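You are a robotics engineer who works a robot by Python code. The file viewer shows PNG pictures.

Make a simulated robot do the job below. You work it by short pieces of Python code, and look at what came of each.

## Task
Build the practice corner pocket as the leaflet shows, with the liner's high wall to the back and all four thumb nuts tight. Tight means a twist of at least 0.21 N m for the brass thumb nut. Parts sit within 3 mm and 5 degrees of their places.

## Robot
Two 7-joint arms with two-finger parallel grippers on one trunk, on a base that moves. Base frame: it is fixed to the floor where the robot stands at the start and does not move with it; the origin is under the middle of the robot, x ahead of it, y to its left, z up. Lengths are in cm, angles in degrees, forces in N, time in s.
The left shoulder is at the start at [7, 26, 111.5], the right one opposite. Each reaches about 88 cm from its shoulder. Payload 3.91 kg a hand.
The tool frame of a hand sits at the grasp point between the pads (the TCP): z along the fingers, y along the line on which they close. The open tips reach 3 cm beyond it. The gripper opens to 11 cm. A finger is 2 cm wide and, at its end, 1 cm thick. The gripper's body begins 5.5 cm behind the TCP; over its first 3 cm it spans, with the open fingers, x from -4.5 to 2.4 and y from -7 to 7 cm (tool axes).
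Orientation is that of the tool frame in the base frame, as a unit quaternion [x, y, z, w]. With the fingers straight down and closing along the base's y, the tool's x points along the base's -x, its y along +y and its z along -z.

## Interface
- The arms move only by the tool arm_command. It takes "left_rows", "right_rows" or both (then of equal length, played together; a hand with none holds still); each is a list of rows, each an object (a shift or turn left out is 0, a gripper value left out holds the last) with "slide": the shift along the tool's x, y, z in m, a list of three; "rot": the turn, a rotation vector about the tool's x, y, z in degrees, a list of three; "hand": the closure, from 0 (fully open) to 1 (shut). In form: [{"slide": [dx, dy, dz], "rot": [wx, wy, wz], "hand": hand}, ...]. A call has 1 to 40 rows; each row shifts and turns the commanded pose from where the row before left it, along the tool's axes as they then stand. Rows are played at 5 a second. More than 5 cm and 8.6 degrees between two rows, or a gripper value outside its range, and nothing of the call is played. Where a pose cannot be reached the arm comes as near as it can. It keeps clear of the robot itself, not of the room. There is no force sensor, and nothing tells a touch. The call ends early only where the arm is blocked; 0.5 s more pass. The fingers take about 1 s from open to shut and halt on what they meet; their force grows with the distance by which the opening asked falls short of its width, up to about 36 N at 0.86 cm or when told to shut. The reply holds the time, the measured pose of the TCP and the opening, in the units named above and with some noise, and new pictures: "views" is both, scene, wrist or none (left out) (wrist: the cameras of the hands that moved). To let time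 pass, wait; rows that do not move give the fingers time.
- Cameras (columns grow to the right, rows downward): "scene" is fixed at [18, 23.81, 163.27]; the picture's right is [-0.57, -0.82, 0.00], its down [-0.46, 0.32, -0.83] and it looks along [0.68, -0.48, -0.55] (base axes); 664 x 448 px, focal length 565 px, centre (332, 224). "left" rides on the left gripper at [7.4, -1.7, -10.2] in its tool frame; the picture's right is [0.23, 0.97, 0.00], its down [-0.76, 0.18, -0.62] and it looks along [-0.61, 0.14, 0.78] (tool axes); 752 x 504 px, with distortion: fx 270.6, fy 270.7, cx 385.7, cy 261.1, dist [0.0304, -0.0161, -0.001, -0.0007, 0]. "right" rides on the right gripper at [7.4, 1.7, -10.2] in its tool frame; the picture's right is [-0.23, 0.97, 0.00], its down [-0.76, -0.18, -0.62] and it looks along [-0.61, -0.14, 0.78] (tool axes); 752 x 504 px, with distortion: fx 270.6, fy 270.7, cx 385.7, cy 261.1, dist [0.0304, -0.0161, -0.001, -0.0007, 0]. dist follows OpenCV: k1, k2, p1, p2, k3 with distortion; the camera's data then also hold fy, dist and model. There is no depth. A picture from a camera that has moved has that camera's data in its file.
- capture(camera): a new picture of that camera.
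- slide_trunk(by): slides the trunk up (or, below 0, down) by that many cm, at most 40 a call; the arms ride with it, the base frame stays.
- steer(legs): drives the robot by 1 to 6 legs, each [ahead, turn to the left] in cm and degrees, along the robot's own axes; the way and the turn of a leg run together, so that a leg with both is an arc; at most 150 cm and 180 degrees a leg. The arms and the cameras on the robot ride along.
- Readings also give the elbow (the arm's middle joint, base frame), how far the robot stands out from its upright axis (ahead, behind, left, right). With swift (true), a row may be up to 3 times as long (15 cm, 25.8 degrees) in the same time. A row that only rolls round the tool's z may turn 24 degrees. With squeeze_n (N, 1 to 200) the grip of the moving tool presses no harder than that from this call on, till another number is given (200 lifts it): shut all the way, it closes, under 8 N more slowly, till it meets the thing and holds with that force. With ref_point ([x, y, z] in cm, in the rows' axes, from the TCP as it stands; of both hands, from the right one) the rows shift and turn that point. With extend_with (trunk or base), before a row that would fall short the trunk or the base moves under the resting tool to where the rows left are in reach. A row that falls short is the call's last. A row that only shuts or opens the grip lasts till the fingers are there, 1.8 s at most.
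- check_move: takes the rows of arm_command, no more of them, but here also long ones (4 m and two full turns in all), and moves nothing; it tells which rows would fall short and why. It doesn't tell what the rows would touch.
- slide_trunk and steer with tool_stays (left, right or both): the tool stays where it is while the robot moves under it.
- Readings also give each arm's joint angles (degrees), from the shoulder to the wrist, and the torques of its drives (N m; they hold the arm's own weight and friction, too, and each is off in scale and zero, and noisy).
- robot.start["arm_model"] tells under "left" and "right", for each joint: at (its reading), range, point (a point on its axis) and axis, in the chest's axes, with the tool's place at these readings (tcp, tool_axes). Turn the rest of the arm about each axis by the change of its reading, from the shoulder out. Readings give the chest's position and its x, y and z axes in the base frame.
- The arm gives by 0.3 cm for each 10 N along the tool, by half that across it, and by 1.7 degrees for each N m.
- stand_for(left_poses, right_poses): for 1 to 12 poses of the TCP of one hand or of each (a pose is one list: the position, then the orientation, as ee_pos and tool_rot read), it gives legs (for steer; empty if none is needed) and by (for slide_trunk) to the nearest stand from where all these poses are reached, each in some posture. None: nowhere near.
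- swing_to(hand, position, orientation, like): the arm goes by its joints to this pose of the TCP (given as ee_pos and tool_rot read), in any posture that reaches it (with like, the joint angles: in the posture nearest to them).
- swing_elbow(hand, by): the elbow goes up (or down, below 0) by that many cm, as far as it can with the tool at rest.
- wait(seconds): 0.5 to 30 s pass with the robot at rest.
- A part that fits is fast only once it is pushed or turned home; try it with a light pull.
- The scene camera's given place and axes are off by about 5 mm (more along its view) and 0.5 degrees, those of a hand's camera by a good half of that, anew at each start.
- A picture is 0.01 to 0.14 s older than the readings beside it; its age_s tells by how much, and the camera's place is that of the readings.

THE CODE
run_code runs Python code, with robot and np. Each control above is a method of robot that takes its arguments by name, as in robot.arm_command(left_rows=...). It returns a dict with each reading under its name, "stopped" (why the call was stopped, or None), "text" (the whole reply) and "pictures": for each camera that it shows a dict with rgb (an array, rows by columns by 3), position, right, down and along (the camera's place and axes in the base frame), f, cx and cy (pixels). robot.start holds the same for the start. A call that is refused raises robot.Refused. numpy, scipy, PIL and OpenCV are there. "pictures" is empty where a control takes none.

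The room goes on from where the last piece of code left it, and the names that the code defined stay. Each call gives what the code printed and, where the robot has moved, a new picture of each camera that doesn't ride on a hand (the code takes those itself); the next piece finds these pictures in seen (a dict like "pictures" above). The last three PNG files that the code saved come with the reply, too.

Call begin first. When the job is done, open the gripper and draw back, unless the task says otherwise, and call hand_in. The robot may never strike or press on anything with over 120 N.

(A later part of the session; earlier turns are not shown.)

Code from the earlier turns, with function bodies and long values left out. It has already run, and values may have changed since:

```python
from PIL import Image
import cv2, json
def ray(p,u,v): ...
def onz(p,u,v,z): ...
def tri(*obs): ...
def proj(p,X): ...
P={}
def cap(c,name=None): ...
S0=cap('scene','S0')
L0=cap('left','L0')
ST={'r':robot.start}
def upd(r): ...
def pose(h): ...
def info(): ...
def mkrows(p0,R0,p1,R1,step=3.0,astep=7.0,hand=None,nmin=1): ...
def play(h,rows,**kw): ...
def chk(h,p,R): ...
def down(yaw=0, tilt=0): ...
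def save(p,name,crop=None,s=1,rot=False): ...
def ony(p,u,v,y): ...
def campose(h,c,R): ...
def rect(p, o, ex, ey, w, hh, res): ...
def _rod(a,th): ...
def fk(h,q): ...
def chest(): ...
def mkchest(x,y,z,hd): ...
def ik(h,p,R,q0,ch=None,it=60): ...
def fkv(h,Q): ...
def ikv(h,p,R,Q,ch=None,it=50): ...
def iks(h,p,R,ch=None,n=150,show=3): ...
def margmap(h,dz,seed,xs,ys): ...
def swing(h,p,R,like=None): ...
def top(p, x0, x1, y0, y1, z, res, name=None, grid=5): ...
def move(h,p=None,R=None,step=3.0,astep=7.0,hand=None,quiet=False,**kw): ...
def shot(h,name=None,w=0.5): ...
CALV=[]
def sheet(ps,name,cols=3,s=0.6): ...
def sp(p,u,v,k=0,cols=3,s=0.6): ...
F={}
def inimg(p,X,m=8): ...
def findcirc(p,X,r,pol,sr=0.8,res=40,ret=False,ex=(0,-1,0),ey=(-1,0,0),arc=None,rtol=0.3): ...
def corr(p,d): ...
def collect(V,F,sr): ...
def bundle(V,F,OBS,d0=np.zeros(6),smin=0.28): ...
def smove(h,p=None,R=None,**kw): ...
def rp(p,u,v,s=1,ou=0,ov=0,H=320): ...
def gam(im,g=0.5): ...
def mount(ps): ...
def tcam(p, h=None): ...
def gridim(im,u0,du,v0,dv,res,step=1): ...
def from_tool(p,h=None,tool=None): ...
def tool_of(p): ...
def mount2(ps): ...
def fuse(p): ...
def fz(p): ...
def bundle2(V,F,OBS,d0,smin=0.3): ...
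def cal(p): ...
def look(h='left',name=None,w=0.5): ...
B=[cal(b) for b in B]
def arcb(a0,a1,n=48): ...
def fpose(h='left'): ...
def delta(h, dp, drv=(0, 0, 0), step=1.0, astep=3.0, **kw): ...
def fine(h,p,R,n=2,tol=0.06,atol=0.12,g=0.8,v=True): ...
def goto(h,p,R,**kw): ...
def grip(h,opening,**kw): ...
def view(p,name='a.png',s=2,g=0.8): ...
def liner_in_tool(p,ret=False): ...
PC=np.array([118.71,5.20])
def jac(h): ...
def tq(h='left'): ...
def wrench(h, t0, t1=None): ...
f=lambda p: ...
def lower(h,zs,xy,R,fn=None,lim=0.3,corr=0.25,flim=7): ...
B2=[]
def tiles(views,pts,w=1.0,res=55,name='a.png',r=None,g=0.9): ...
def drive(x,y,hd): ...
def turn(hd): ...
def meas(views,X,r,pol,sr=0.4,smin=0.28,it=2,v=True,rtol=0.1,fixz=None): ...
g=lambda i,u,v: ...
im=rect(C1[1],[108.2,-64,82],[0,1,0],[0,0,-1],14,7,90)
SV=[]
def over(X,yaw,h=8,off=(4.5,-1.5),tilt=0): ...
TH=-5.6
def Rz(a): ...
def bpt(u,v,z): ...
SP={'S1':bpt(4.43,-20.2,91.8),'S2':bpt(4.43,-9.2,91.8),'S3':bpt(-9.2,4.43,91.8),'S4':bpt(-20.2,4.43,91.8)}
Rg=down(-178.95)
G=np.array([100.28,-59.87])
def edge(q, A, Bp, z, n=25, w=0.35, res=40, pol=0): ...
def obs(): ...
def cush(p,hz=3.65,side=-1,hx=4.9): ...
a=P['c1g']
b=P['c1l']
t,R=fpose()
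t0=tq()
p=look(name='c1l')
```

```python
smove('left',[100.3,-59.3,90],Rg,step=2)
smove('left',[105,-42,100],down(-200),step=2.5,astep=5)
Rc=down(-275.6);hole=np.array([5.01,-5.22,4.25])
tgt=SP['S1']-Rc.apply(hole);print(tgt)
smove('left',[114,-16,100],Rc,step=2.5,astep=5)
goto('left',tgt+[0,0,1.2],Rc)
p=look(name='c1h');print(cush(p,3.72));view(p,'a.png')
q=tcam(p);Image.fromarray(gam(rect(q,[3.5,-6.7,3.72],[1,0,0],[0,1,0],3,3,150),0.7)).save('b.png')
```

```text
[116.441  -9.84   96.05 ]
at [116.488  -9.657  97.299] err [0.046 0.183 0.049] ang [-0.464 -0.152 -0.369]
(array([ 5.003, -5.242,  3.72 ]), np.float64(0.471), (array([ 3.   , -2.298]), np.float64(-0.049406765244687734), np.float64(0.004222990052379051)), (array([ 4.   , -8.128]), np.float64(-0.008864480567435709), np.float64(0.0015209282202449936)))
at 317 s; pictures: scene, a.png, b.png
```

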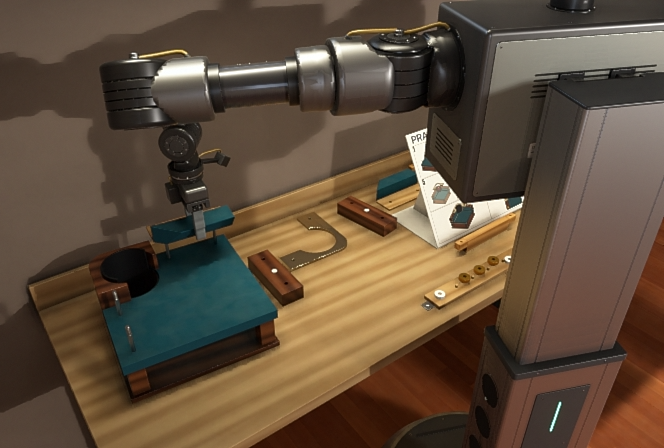

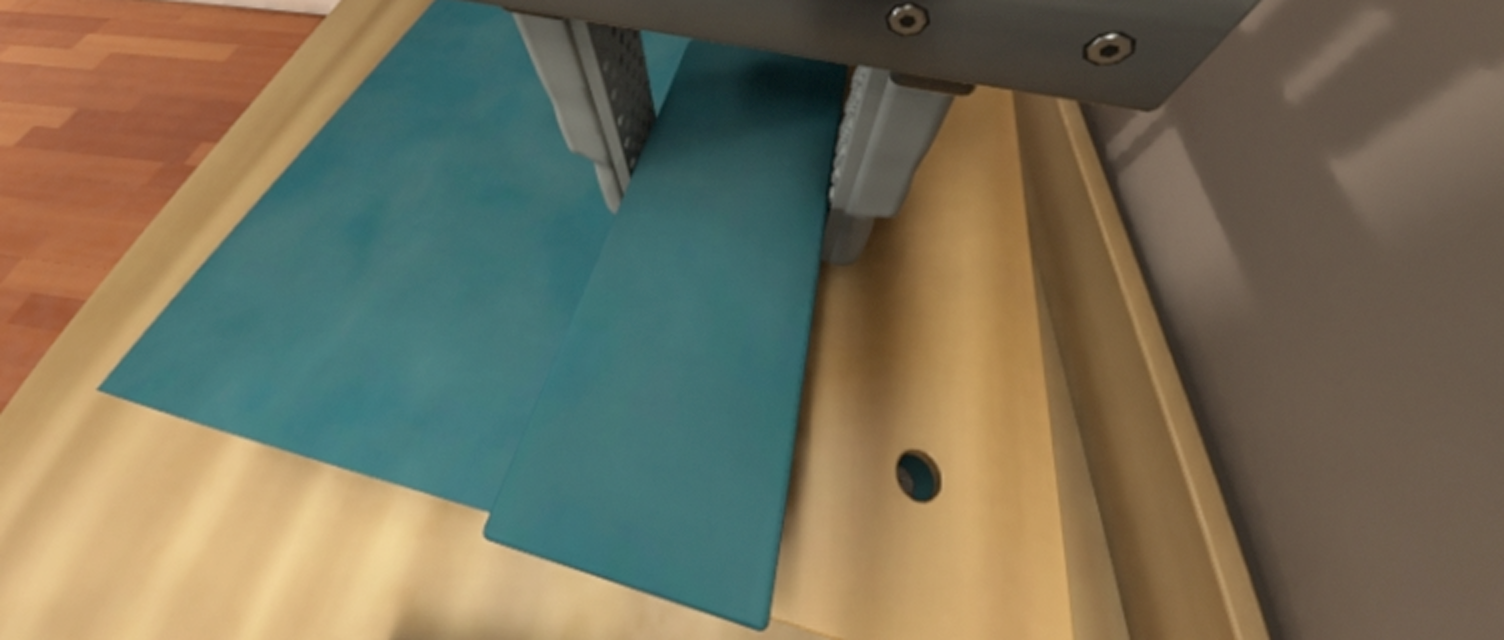

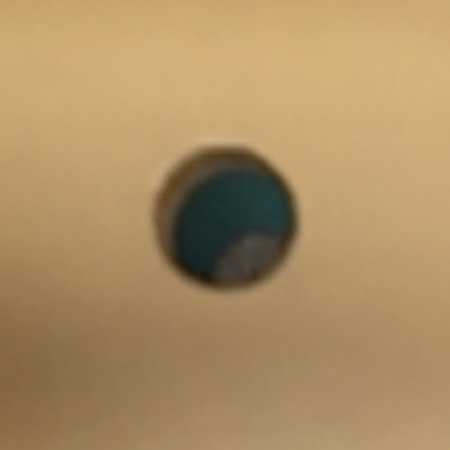

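```python
def lev(p):
    # camera data in a frame at the TCP, with the tool's heading but truly level (z down)
    t,R=p['tool'];x=R.apply([1,0,0]);x[2]=0;x/=np.linalg.norm(x);z=np.array([0,0,-1.]);M=np.c_[x,np.cross(z,x),z]
    q=dict(p);q['position']=M.T@(p['position']-t)
    for k in ['right','down','along']: q[k]=M.T@p[k]
    return q,M.T@R.as_matrix(),M
def peek(p,hole,ztip=91.8,name='b.png',w=1.0,res=250):
    q,L,M=lev(p);hl=L@hole;z=p['tool'][0][2]-ztip
    im=gam(rect(q,[hl[0]-w,hl[1]-w,z],[1,0,0],[0,1,0],2*w,2*w,res),0.6).copy();c=int((w*res-.5)*16)
    C,r,s=findcirc(q,[hl[0],hl[1],z],0.3,0,sr=0.22,rtol=0.05,res=80)
    for rr in (0.3,0.4): cv2.circle(im,(c,c),int(rr*res*16),(0,255,0),1,cv2.LINE_AA,4)
    cv2.circle(im,(int(c+(C[0]-hl[0])*res*16),int(c+(C[1]-hl[1])*res*16)),int(r*res*16),(255,0,0),1,cv2.LINE_AA,4)
    if name: Image.fromarray(im).save(name)
    return (C-hl),s,M
def bededge(p,A,Bp):
    # A,B in the base's own (u,v); returns offset along the normal and angle error of the seen edge
    a=bpt(*A,0)[:2];b=bpt(*Bp,0)[:2];c,an,rm=edge(p,a,b,86.0,w=0.6,res=25)
    return Rz(-TH).apply([*(c-PC),0])[:2],round((an-np.degrees(np.arctan2(*(b-a)[::-1]))+180)%360-180,2),round(rm,3)
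t,R=fpose();delta('left',tgt+[0,0,0.35]-t,np.degrees((Rc*R.inv()).as_rotvec())*0.7,step=0.5)
p=look();print(p['tool'][0]-tgt,np.degrees((p['tool'][1]*Rc.inv()).as_rotvec()))
print(peek(p,hole)[:2]);print(bededge(p,(-21,-23.2),(-6,-23.2)))
for v in B+B2+SV:
    for A_,B_ in [((-18,-23.2),(4,-23.2)),((7.25,-22),(7.25,-8)),((-22,7.25),(-8,7.25)),((-23.2,4),(-23.2,-18))]:
        if inimg(v,bpt(*A_,86)) and inimg(v,bpt(*B_,86)):
            e=bededge(v,A_,B_)
            if e[2]<0.012: print(A_,e)
```

```text
[ 0.104 -0.136  0.228] [-0.39  -0.099  0.178]
(array([-0.131,  0.007,  0.274]), np.float64(0.31397958392482705))
(array([-13.5  , -23.288]), np.float64(0.19), np.float64(0.002))
(7.25, -22) (array([  7.103, -15.   ]), np.float64(0.16), np.float64(0.004))
(-22, 7.25) (array([-15.   ,   6.991]), np.float64(0.25), np.float64(0.008))
(-23.2, 4) (array([-23.148,  -7.   ]), np.float64(-0.01), np.float64(0.006))
(7.25, -22) (array([  7.296, -15.   ]), np.float64(0.21), np.float64(0.007))
(-23.2, 4) (array([-23.015,  -7.   ]), np.float64(0.13), np.float64(0.011))
(-18, -23.2) (array([ -7.   , -23.049]), np.float64(0.14), np.float64(0.011))
(7.25, -22) (array([  7.283, -15.   ]), np.float64(0.11), np.float64(0.002))
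(-22, 7.25) (array([-15.   ,   7.261]), np.float64(0.2), np.float64(0.003))
(-23.2, 4) (array([-23.121,  -7.   ]), np.float64(0.32), np.float64(0.006))
(7.25, -22) (array([  7.29, -15.  ]), np.float64(0.03), np.float64(0.011))
(-22, 7.25) (array([-15.   ,   7.208]), np.float64(0.17), np.float64(0.005))
(-23.2, 4) (array([-23.7,  -7. ]), np.float64(-0.01), np.float64(0.001))
(7.25, -22) (array([  7.305, -15.   ]), np.float64(-0.02), np.float64(0.003))
(-22, 7.25) (array([-15.   ,   7.225]), np.float64(0.1), np.float64(0.004))
(-23.2, 4) (array([-23.045,  -7.   ]), np.float64(0.24), np.float64(0.002))
(-22, 7.25) (array([-15.   ,   7.293]), np.float64(0.24), np.float64(0.004))
(7.25, -22) (array([  7.248, -15.   ]), np.float64(0.07), np.float64(0.003))
(-18, -23.2) (array([ -7.   , -23.189]), np.float64(0.11), np.float64(0.005))
(7.25, -22) (array([  7.226, -15.   ]), np.float64(-0.04), np.float64(0.003))
(7.25, -22) (array([  7.327, -15.   ]), np.float64(0.05), np.float64(0.002))
(-22, 7.25) (array([-15.   ,   7.308]), np.float64(0.1), np.float64(0.005))
at 318 s; pictures: scene, b.png
```

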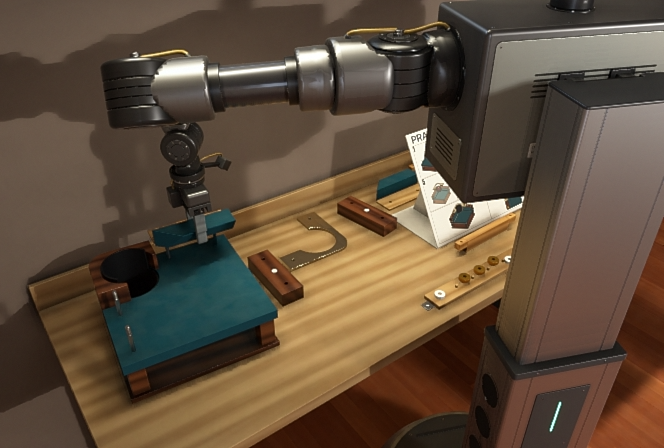

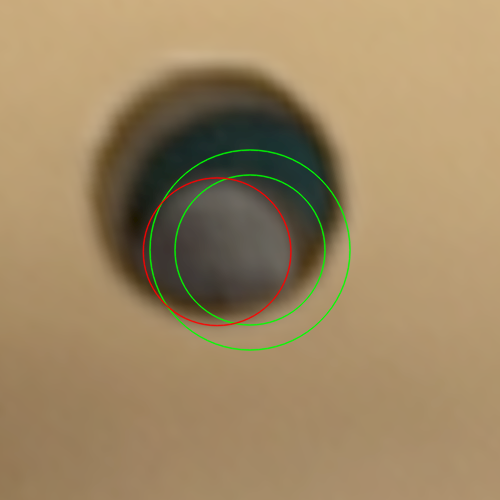

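```python
TH=-5.47;Rc=down(-275.47)
SP={'S1':bpt(4.43,-20.2,91.8),'S2':bpt(4.43,-9.2,91.8),'S3':bpt(-9.2,4.43,91.8),'S4':bpt(-20.2,4.43,91.8)}
M=lev(p)[2]
delta('left',M@[-0.09,0.06,0],[0.2,0,0]);p=look();t0=tq();print(p['tool'][0]-tgt,peek(p,hole,name=None)[:2])
ims=[]
for i in range(5):
    delta('left',[0,0,-0.17]);p=look(w=0);w=wrench('left',t0)
    d=peek(p,hole)[0];ims.append(np.array(Image.open('b.png')))
    print(p['tool'][0]-tgt,np.degrees((p['tool'][1]*Rc.inv()).as_rotvec()).round(2),'W',w.round(1),d[:2],cush(p,3.72)[0])
    if w[2]<-6: break
sheet(ims,'b.png',3,0.8)
```

```text
[-0.047  0.058  0.288] (array([-0.23 , -0.03 ,  0.248]), np.float64(0.24365455967553462))
[0.138 0.003 0.197] [ 0.29  0.14 -0.06] W [ 1.7 -0.7 -1.9  0.1  0.4 -0.1] [-0.095  0.   ] [ 5.001 -5.24   3.72 ]
[-0.013  0.134 -0.073] [ 0.32  0.17 -0.06] W [-1.6  0.8 -0.4 -0.2 -0.5 -0.1] [ 0.029 -0.09 ] [ 5.01 -5.24  3.72]
[-0.009  0.025 -0.249] [0.28 0.14 0.03] W [ 1.3  0.3 -2.4 -0.   0.2 -0. ] [-0.021 -0.108] [ 5.009 -5.238  3.72 ]
[ 0.042 -0.018 -0.413] [ 0.25  0.08 -0.05] W [ 0.4  0.1 -2.1 -0.2  0.1 -0.1] [ 0.177 -0.025] [ 4.991 -5.236  3.72 ]
[-0.043 -0.024 -0.619] [0.28 0.1  0.03] W [ 0.   0.3 -1.  -0.1 -0.1 -0.1] [0.2  0.03] [ 4.988 -5.232  3.72 ]
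at 321 s; pictures: scene, b.png
```

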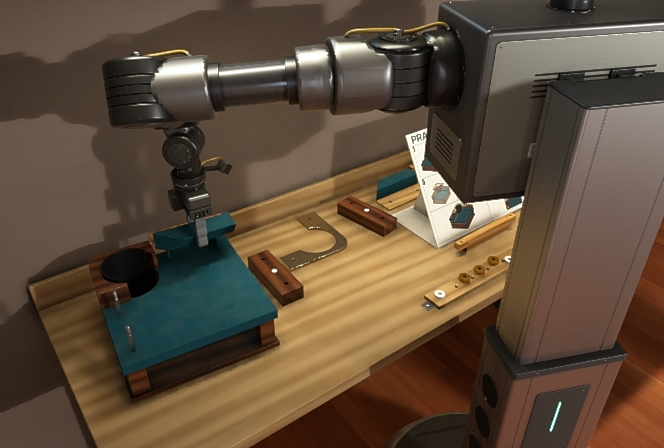

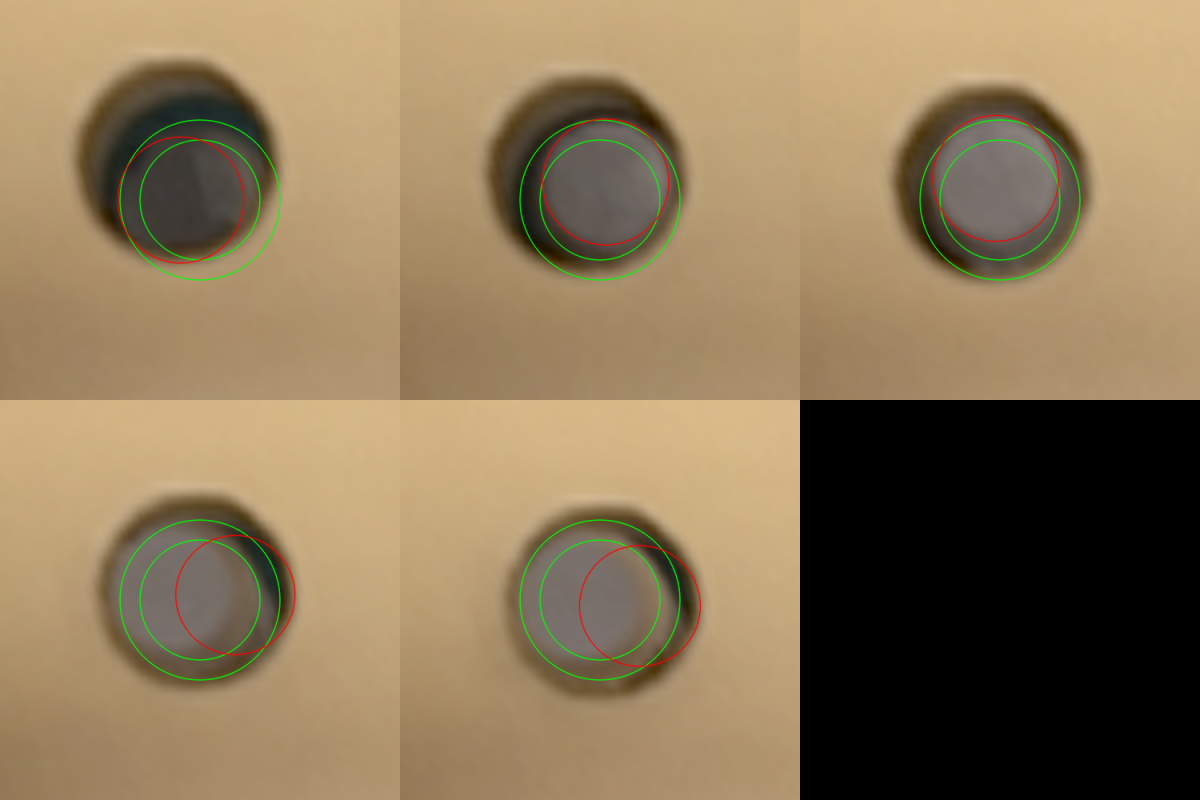

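```python
def press(h,steps,fn=None,flim=6,xy=None,g=0.3):
    t0=tq(h);zc=fpose(h)[0][2]
    for s in steps:
        d=np.array([0,0,-s])
        if xy is not None: d[:2]=g*(np.array(xy)-fpose(h)[0][:2])
        delta(h,d,step=0.5);zc-=s;p=look(h,w=0);w=wrench(h,t0);t=p['tool'][0]
        print(t,'lag',round(t[2]-zc,2),'W',w.round(1),fn(p) if fn else '')
        if w[2]<-flim or t[2]-zc>0.35: print('contact');break
    return p
fc=lambda p:np.round([cush(p,3.72)[2][0][1],cush(p,3.72)[3][0][1],cush(p,3.72)[3][1]],2)
p=press('left',[.4,.5,.7,1,1,1,.3,.2,.2,.2],fc);view(p,'a.png')
```

```text
[116.287  -9.87   95.144] lag 0.11 W [-1.4  1.   0.5 -0.3 -0.3  0. ] [-2.3  -8.13  0.73]
[116.447  -9.821  94.56 ] lag 0.03 W [-2.6  0.9  1.4 -0.3 -0.6  0. ] [-2.3  -8.13  0.68]
[116.42   -9.78   93.706] lag -0.12 W [-4.5  1.9  2.5 -0.5 -1.2 -0. ] [-2.3  -8.14  0.62]
[116.358  -9.816  92.802] lag -0.03 W [-4.3  2.9  1.5 -0.8 -1.  -0. ] [-2.3  -8.14  0.65]
[116.373  -9.876  91.808] lag -0.02 W [-5.3  1.6  2.3 -0.5 -1.3  0. ] [-2.29 -8.11 -0.17]
[116.417  -9.828  90.852] lag 0.02 W [-8.5  3.2  6.8 -0.9 -2.2 -0. ] [-2.29 -8.11 -0.25]
[116.328  -9.847  90.447] lag -0.08 W [-6.4  4.6  4.7 -1.2 -1.   0. ] [-2.29 -8.11 -0.23]
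[116.445  -9.88   90.222] lag -0.11 W [-9.7  3.2  4.6 -1.  -2.2  0.1] [-2.29 -8.11 -0.12]
[116.442  -9.869  90.218] lag 0.09 W [-5.7  5.8 -0.  -1.3 -1.  -0. ] [-2.29 -8.11 -0.17]
[116.325  -9.885  90.194] lag 0.26 W [-7.5  4.  -3.3 -1.6 -1.7 -0.1] [-2.29 -8.13  0.5 ]
at 328 s; pictures: scene, a.png
```

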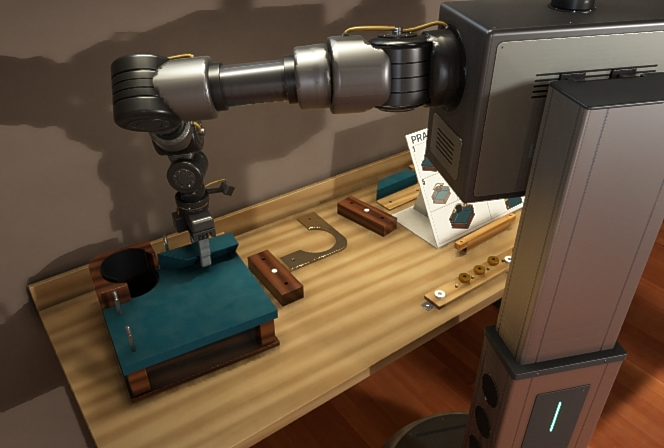

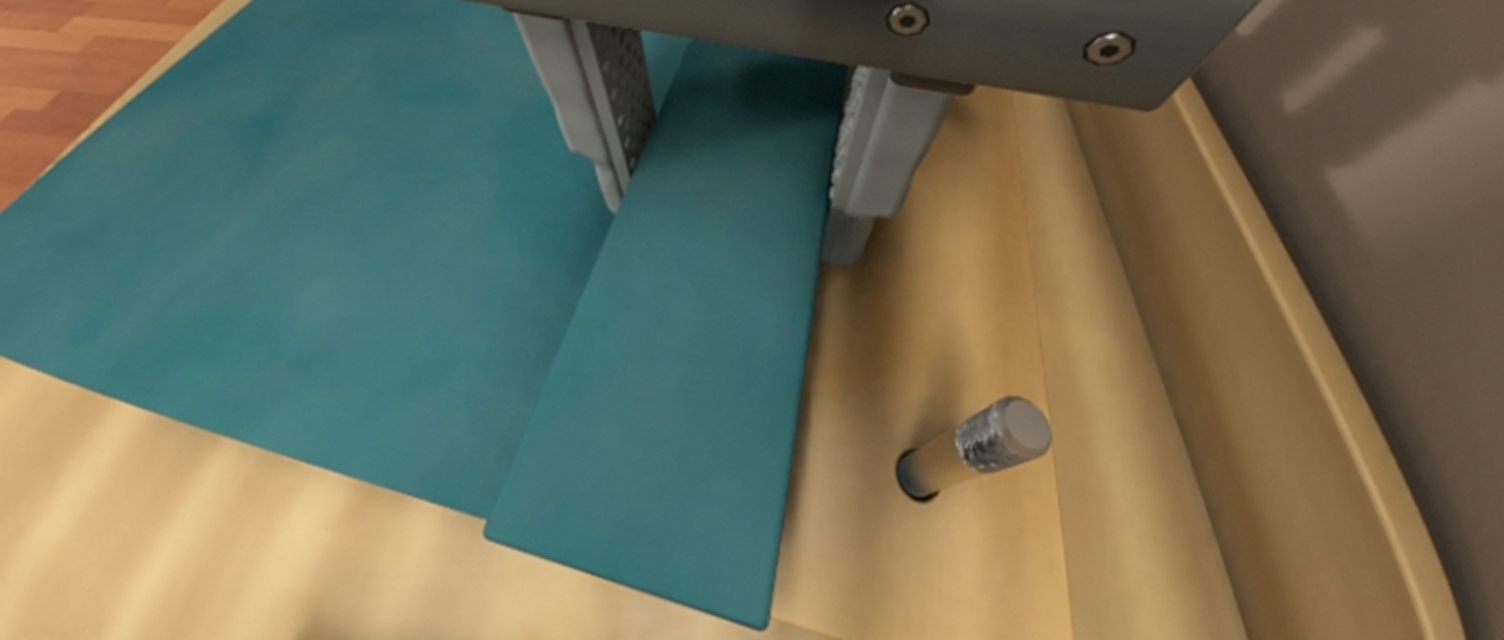

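```python
delta('left',[0,0,0.15]);grip('left',6.5);delta('left',[0,0,9],step=2)
p=look();view(p,'a.png')
smove('left',[116,-34,110],down(-200));
turn(-48)
p=look();view(p,'b.png')
```

```text
opening 6.47
left [119.84 -57.35 110.19] [0.922, -0.387, 0.0, 0.0] open 6.47 q [117.7, 59.6, -122.5, 130.4, -74.8, 5.1, -20.1] elb [125.63, -35.2, 142.43]
right [  67.93 -101.52  113.7 ] [0.709, 0.705, 0.001, 0.003] open 11.01 q [125.8, 45.5, -125.0, 140.9, -66.2, 9.1, -137.7] elb [48.0, -111.51, 149.05]
t 336.4 base [65.22, -53.68, -47.9] chest [65.02, -53.99, 134.12] out [49.3, 28.4, 64.9, 59.1] stopped None
at 337 s; pictures: scene, a.png, b.png
```

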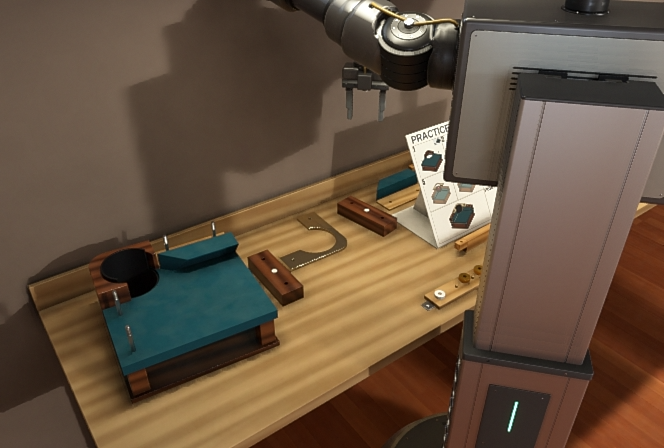

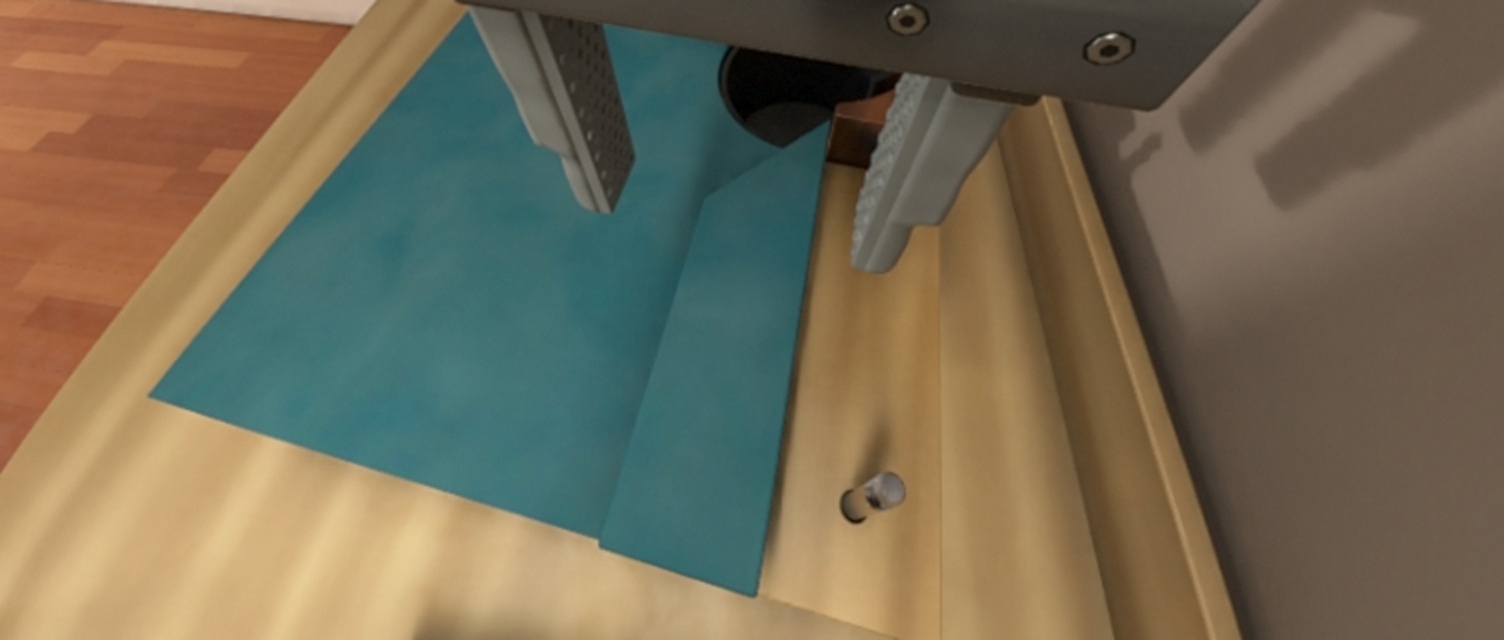

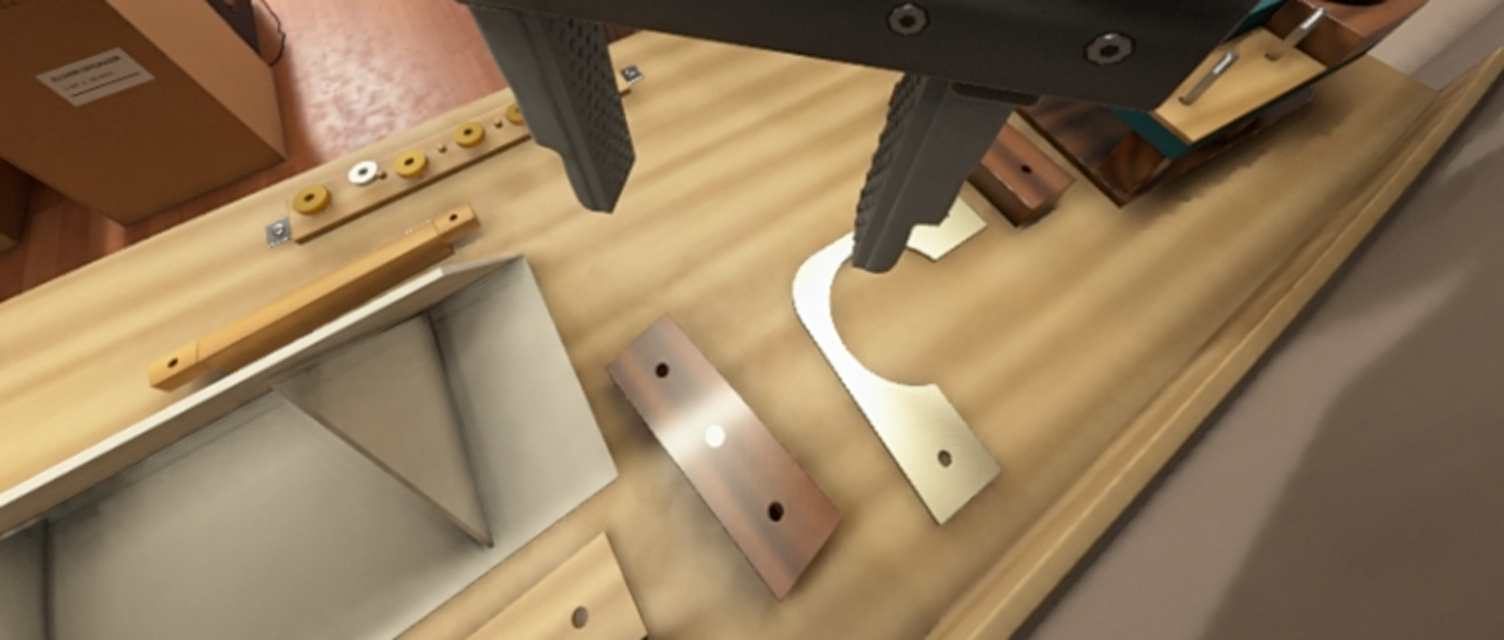

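```python
print('splash foot',onz(*rp(p,925,635,2),76),onz(*rp(p,1440,92,2),76))
print('splash top/wall',onz(*rp(p,1005,635,2),81),onz(*rp(p,1500,70,2),81))
C2=[p]
for p_,yaw,tl in [([123,-62,108],-110,0),([124,-70,109],-90,-8),([123,-72,110],-40,-5)]:
    smove('left',p_,down(yaw,tl));C2.append(look());print(C2[-1]['q'],ST['r']['left_elbow'])
sheet([b['rgb'][:320][::-1,::-1] for b in C2],'a.png',2,1.0)
```

```text
splash foot [135.075 -53.801  76.   ] [133.404  23.748  76.   ]
splash top/wall [136.287 -51.093  81.   ] [134.866  23.431  81.   ]
[110.4, 53.8, -119.3, 117.5, -73.2, 5.0, 89.1] [126.32, -39.65, 140.96]
[109.3, 36.0, -122.1, 99.7, -75.0, 14.2, 107.7] [124.74, -50.74, 143.34]
[109.3, 36.8, -118.6, 98.6, -73.3, 17.3, 157.4] [124.95, -50.65, 143.09]
at 346 s; pictures: scene, a.png
```

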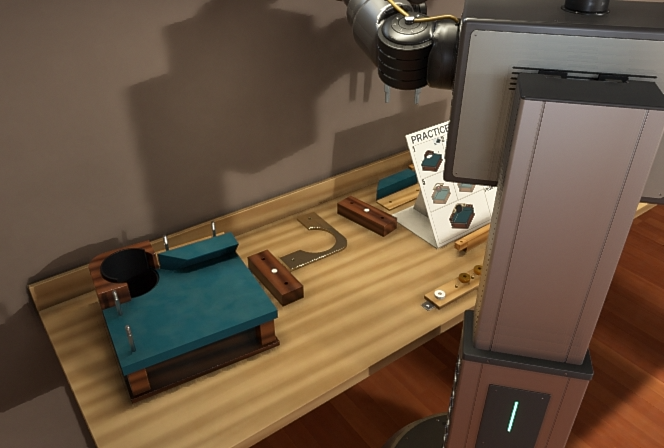

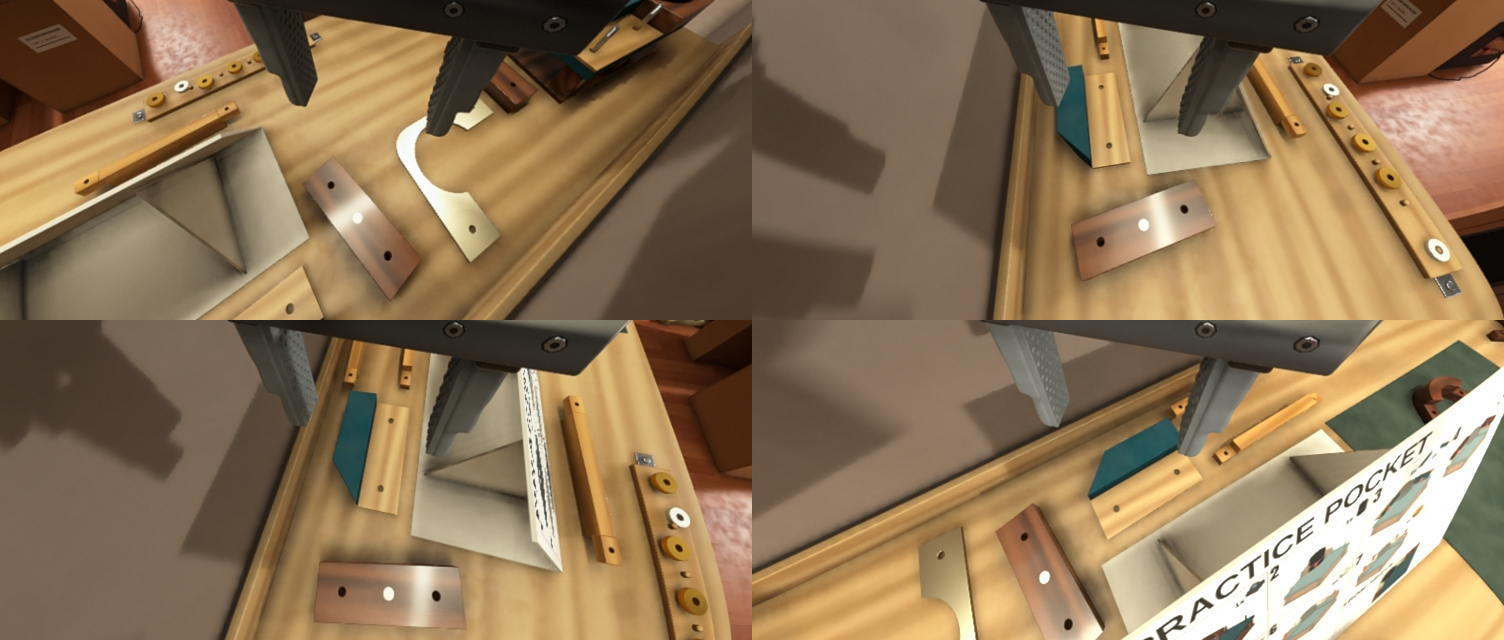

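```python
g=lambda i,u,v:rp(C2[i],u,v,1,752*(i%2),320*(i//2))
h1=tri(g(0,290,308),g(1,1109,145),g(2,380,488),g(3,1116,508))[0];h2=tri(g(1,1102,87),g(2,391,420),g(3,1177,472))[0]
F['hD1']=meas(C2,h1,0.46,-1,fixz=76.5);F['hD2']=meas(C2,h2,0.46,-1,fixz=76.5)
d=F['hD2']-F['hD1'];print(np.linalg.norm(d),np.degrees(np.arctan2(d[1],d[0])))
print('leaf top corner',tri(g(0,220,136),g(2,532,540)))
print('wall-floor',onz(L0,300,277,0),onz(L0,470,291,0),onz(L0,100,238,0))
print('shadow corner on wall',tri(g(1,935,205),g(2,181,549),g(3,965,405)))
print('splash top edge',[onz(*g(2,u,v),81) for u,v in [(224,638),(328,340)]])
print('F hP2');F['hP2']=meas(C2+CALV[:0],[129.2,-47.1,76.6],0.46,-1,fixz=76.6)
for yaw in [-90,-270]:
    o=iks('left',[129.5,-77.5,80.2],down(yaw),n=100,show=2)
```

```text
[123.56  -70.779  76.5  ] n 1 res [0.] r 0.46
none
11.140504585874593 -88.46168072306827
leaf top corner (array([114.534, -65.999, 102.864]), array([0.083, 0.083]))
wall-floor [146.266 -23.315   0.   ] [134.034  78.379   0.   ] [ 142.418 -124.606    0.   ]
shadow corner on wall (array([136.707, -60.358,  96.306]), array([0.099, 0.152, 0.066]))
splash top edge [array([136.837, -51.678,  81.   ]), array([138.063, -93.112,  81.   ])]
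F hP2
[129.273 -46.587  76.6  ] n 2 res [0.13 0.13] r 0.427
    [ 38.  11.   1.  44. -47. -79.  -3.] marg 34 elbow [111. -56. 107.]
    [  70.   18. -117.   40.  -53.   11.   78.] marg 30 elbow [119. -61. 120.]
    [  69.   18. -115.   39.  -54.   10. -103.] marg 30 elbow [119. -61. 120.]
    [ 33.   4.   5.  54.  -1. -87. 133.] marg 27 elbow [107. -57. 104.]
at 346 s; pictures: none, as the robot has not moved
```

```python
# view my left hand from the right hand's camera: bring the left hand to free space first
smove('left',[112,-52,112],down(-90));info()
t=pose('left')[0]
Rr=Rz(60)*down(0,70)
print(chk('right',[84,-92,112],Rr));iks('right',[84,-92,112],Rr,n=100)
im=rect(S0,[47.7,-28,146],[0,-1,0],[0,0,-1],27,36,25)
Image.fromarray(gridim(gam(im,0.5),13.6,-1,30,-1,25,2)).save('a.png')
```

```text
Traceback (most recent call last):
  File "code62", line 3, in <module>
    smove('left',[112,-52,112],down(-90));info()
    ~~~~~^^^^^^^^^^^^^^^^^^^^^^^^^^^^^^^^
  File "code27", line 5, in smove
    if 'every row' not in t: raise RuntimeError(t)
                             ^^^^^^^^^^^^^^^^^^^^^
RuntimeError: left hand would fall short: row 6 (row 6: joint 3, 4 at its end (1 is at the shoulder); short by 4.0 cm and 8.0 degrees; the last pose is in reach with the trunk moved by -20.0 cm; with extend_with the robot looks for a place from which the rows are in reach)
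at 346 s; pictures: scene
```

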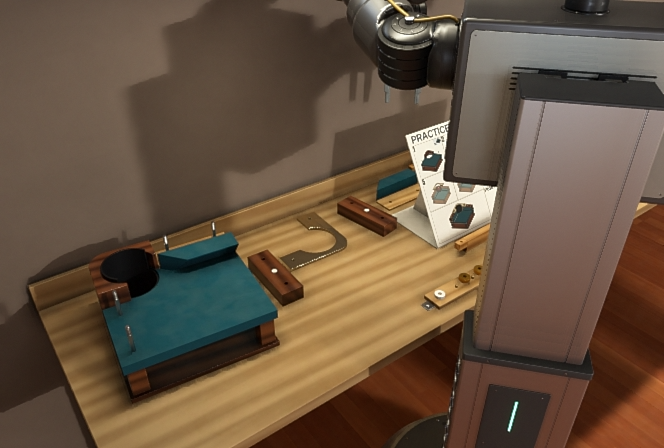

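```python
im=rect(S0,[47.7,-28,146],[0,-1,0],[0,0,-1],27,36,25)
Image.fromarray(gridim(gam(im,0.5),13.6,-1,30,-1,25,2)).save('a.png')
C2=C2[2:]
for p_,yaw,tl in [([126,-74,101],-80,0),([127,-78,94],-88,0)]:
    smove('left',p_,down(yaw,tl));C2.append(look());print(C2[-1]['q'],ST['r']['left_elbow'])
view(C2[-1],'b.png')
h1=meas(C2,h1,0.46,-1,sr=0.8,smin=0.2);h2=meas(C2,h2,0.46,-1,sr=0.8,smin=0.2)
```

```text
[101.2, 34.3, -125.8, 91.7, -60.3, 8.3, 114.6] [125.16, -52.99, 138.9]
[90.4, 26.4, -124.4, 73.5, -57.1, 9.6, 99.5] [123.4, -57.65, 132.49]
[123.576 -70.852  76.618] n 4 res [0.04 0.08 0.05 0.03] r 0.46
[124.018 -81.864  76.459] n 4 res [0.03 0.07 0.05 0.05] r 0.431
at 349 s; pictures: scene, a.png, b.png
```

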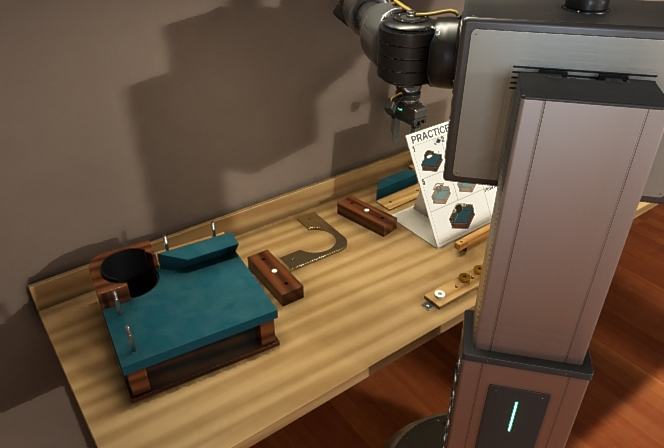

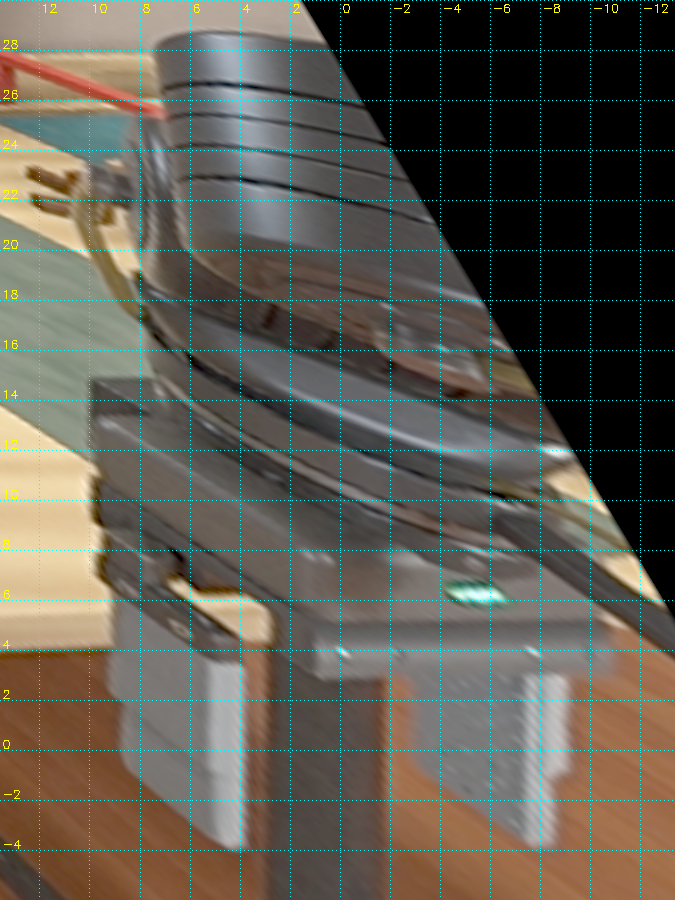

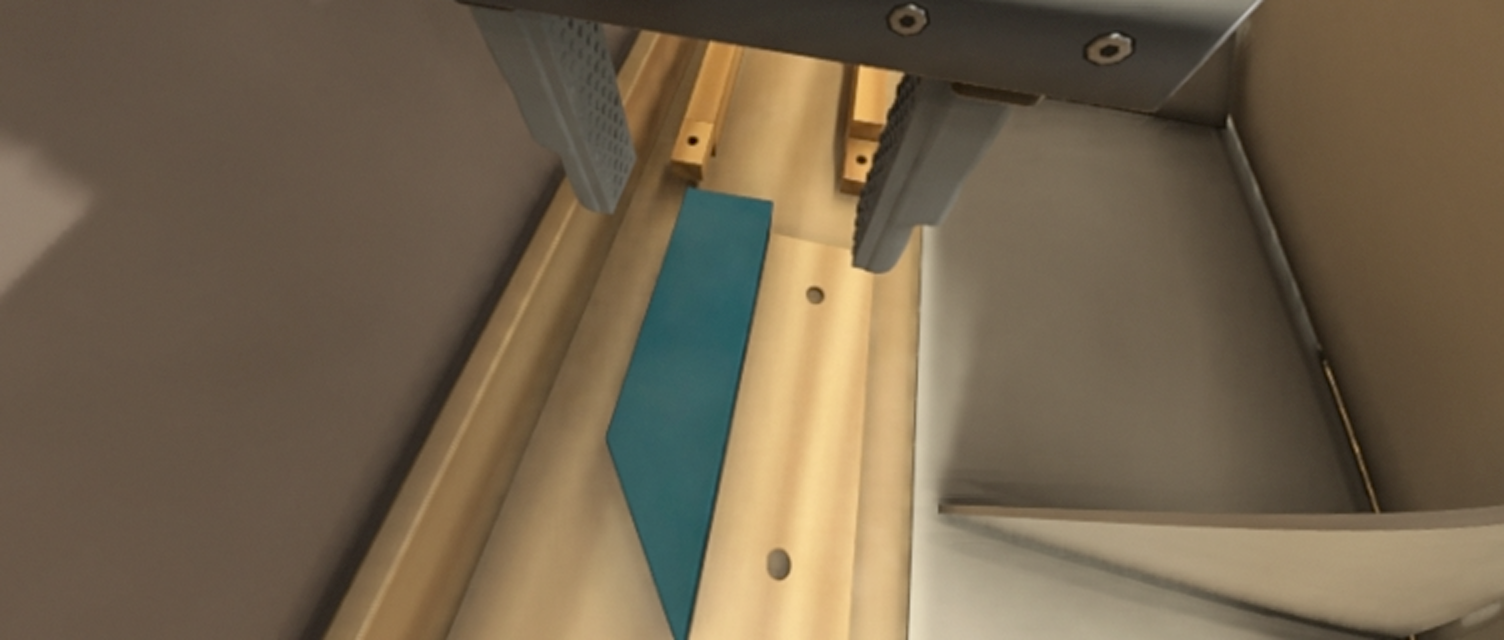

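```python
d=(h1-h2)[:2];d/=np.linalg.norm(d);ang=np.degrees(np.arctan2(d[1],d[0]));G=(h1+h2)[:2]/2+5.18*np.array([d[1],-d[0]])-0.5*d;print(G,ang)
Rg=down(ang-180)
goto('left',[*G,85],Rg);print(ST['r']['left_elbow'],ST['r']['left_joint angles'])
p=look();print(cush(p,p['tool'][0][2]-76.5,hx=6))
t,R=fpose();delta('left',np.array([*G,80.15])-t,step=1.0)
p=look();print(p['tool'][0],np.degrees((p['tool'][1]*Rg.inv()).as_rotvec()),cush(p,p['tool'][0][2]-76.5,hx=6));view(p,'a.png')
```

```text
[128.993 -76.65 ] 92.299543320038
at [129.061 -76.574  85.003] err [0.068 0.077 0.003] ang [-0.058  0.384  0.169]
[122.04, -58.36, 125.47] [79.6, 23.8, -125.7, 59.2, -50.2, 10.9, 92.5]
(array([ 5.927, -5.178,  8.513]), np.float64(0.474), (array([ 3.   , -2.279]), np.float64(0.03430261966206217), np.float64(0.0025240628529853287)), (array([ 4.  , -8.07]), np.float64(0.15097667486963706), np.float64(0.00364971064343024)))
[129.109 -76.663  80.134] [-0.023  0.372  0.144] (array([ 5.992, -5.195,  3.634]), np.float64(0.473), (array([ 3.   , -2.305]), np.float64(0.041452904448892165), np.float64(0.0017601132162606593)), (array([ 4.   , -8.081]), np.float64(0.09278750121979881), np.float64(0.0011267015319125773)))
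at 354 s; pictures: scene, a.png
```

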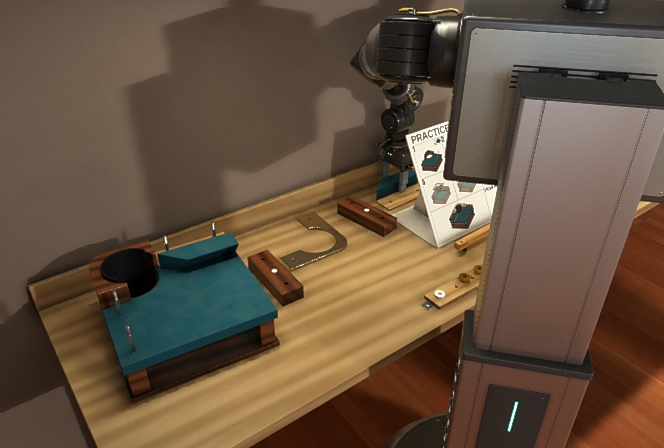

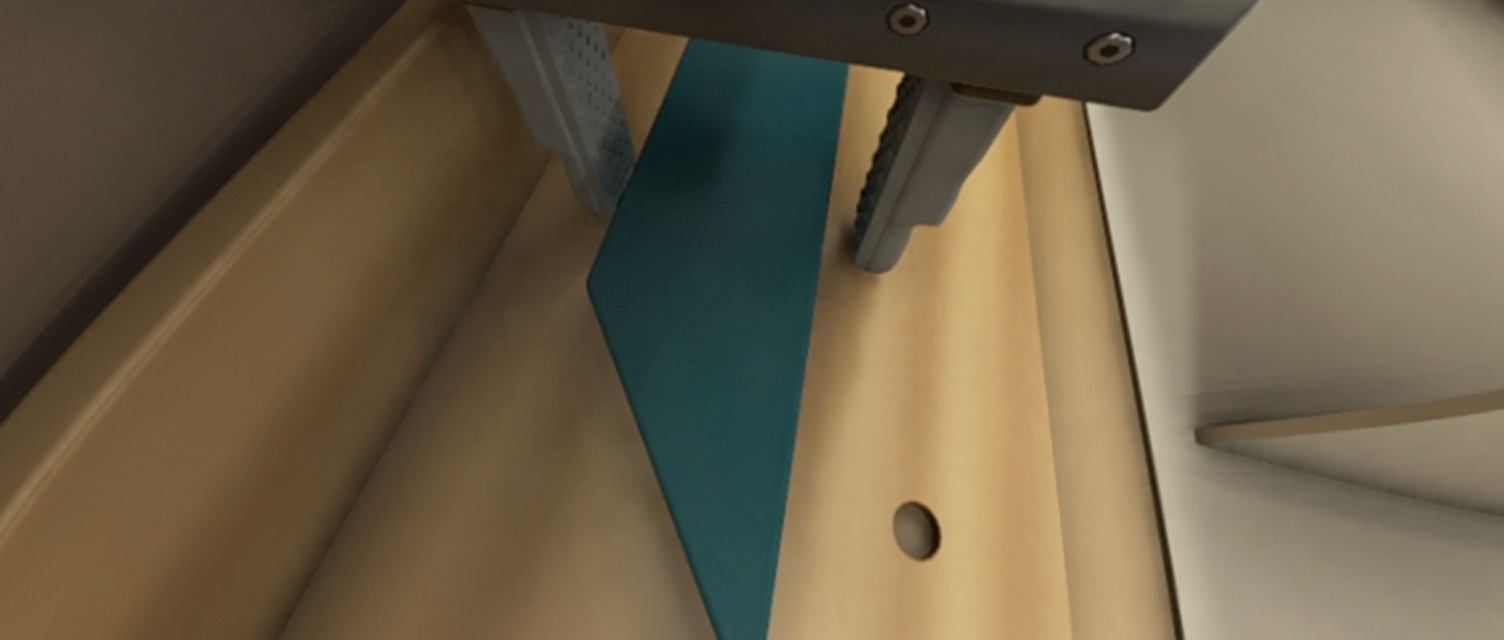

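```python
grip('left',5.0);grip('left',3.0)
p=look();print(cush(p,3.65,hx=6))
delta('left',[0,0,1],step=0.5);p=look();c=cush(p,3.65,hx=6);print(c)
assert abs(c[3][0][1]+8.1)<0.12
smove('left',[128,-75,90],Rg,step=2);print(ST['r']['left_elbow'])
smove('left',[126,-72,108],Rg,step=2);print(ST['r']['left_elbow'])
smove('left',[120,-59,109],Rg,step=2);print(ST['r']['left_elbow'])
turn(-15)
p=look();print(cush(p,3.65,hx=6));view(p,'a.png')
```

```text
opening 4.98
opening 4.67
(array([ 5.957, -5.184,  3.65 ]), np.float64(0.471), (array([ 3.   , -2.308]), np.float64(0.31202645378529525), np.float64(0.008126339013392273)), (array([ 4.   , -8.066]), np.float64(0.07104111371163424), np.float64(0.0011272019426977545)))
(array([ 5.952, -5.193,  3.65 ]), np.float64(0.459), (array([ 3.   , -2.308]), np.float64(0.3044163991748358), np.float64(0.00764979916814063)), (array([ 4.   , -8.068]), np.float64(0.08511218204589274), np.float64(0.0011676963067403234)))
[124.2, -55.23, 129.5]
[125.41, -49.65, 141.6]
[126.58, -37.25, 141.64]
left [113.44 -27.91 108.73] [0.452, 0.892, 0.001, -0.001] open 4.67 q [110.9, 57.4, -118.6, 127.5, -74.8, 2.4, 117.7] elb [106.51, -6.18, 141.56]
right [ 93.78 -91.85 113.83] [0.474, 0.881, 0.002, 0.003] open 11.01 q [124.6, 45.5, -125.0, 140.8, -66.2, 7.8, -137.8] elb [83.35, -111.2, 149.31]
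t 366.7 base [65.16, -54.13, -13.9] chest [65.12, -54.11, 134.78] out [46.1, 28.4, 63.8, 59.2] stopped None
(array([ 5.969, -5.157,  3.65 ]), np.float64(0.495), (array([ 3.   , -2.305]), np.float64(0.1079458246130233), np.float64(0.0030175021610288734)), (array([ 4.   , -8.057]), np.float64(-0.10794153139097966), np.float64(0.003615305100932026)))
at 367 s; pictures: scene, a.png
```

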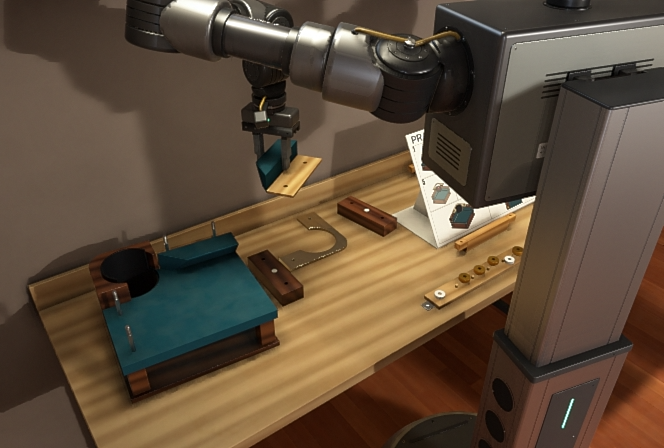

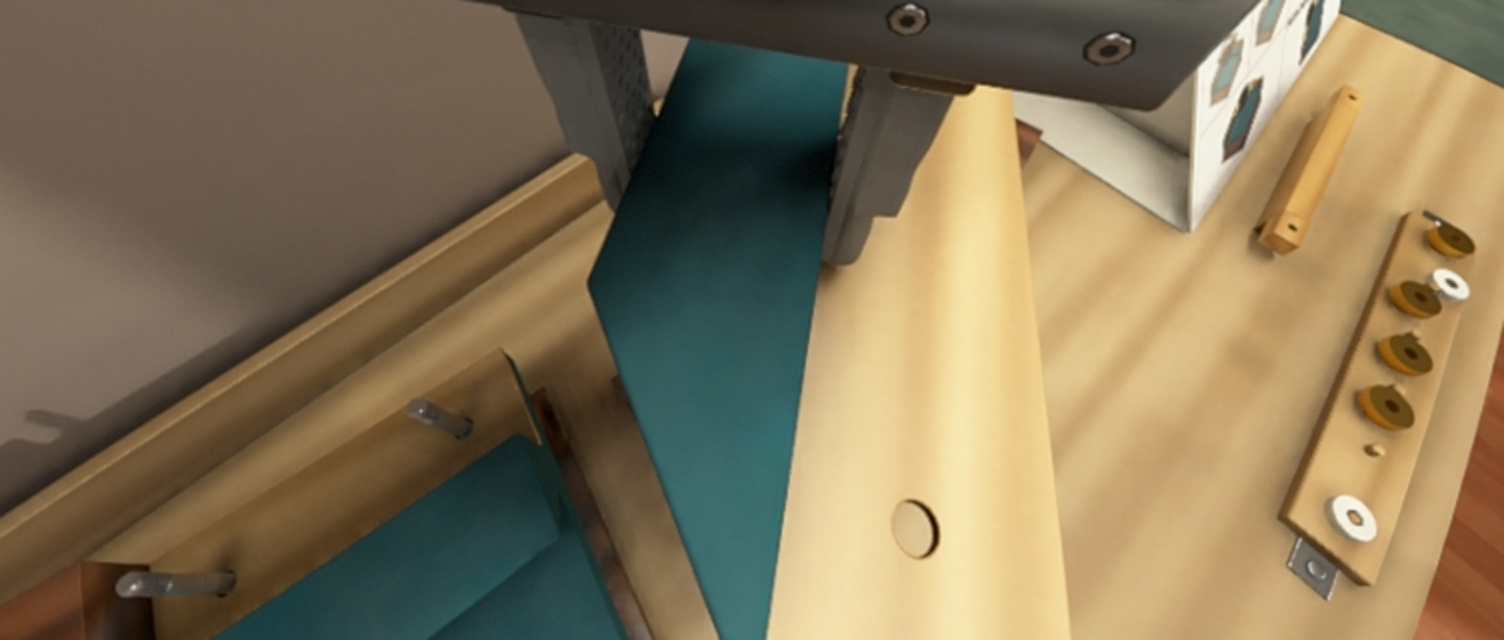

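```python
Rc=down(-185.47+0.08);hole=np.array([5.96,-5.19,4.15])
tgt=SP['S3']-Rc.apply(hole);print(tgt)
smove('left',[107,-6,102],down(-150),step=2.5,astep=5)
goto('left',tgt+[0,0,1.5],Rc);print(ST['r']['left_joint angles'])
t,R=fpose();delta('left',tgt+[0,0,0.35]-t,np.degrees((Rc*R.inv()).as_rotvec())*0.7,step=0.5)
p=look();print(p['tool'][0]-tgt,np.degrees((p['tool'][1]*Rc.inv()).as_rotvec()))
print(peek(p,hole)[:2]);view(p,'a.png')
```

```text
[103.553   5.88   95.95 ]
at [103.56    6.011  97.421] err [ 0.007  0.131 -0.029] ang [-0.147 -0.222 -0.221]
[97.8, 103.2, -119.1, 98.0, -68.7, -4.6, -87.2]
[-0.034 -0.159  0.235] [ 0.038  0.205 -0.213]
(array([-0.03 , -0.146,  0.215]), np.float64(0.4991038781515632))
at 377 s; pictures: scene, b.png, a.png
```

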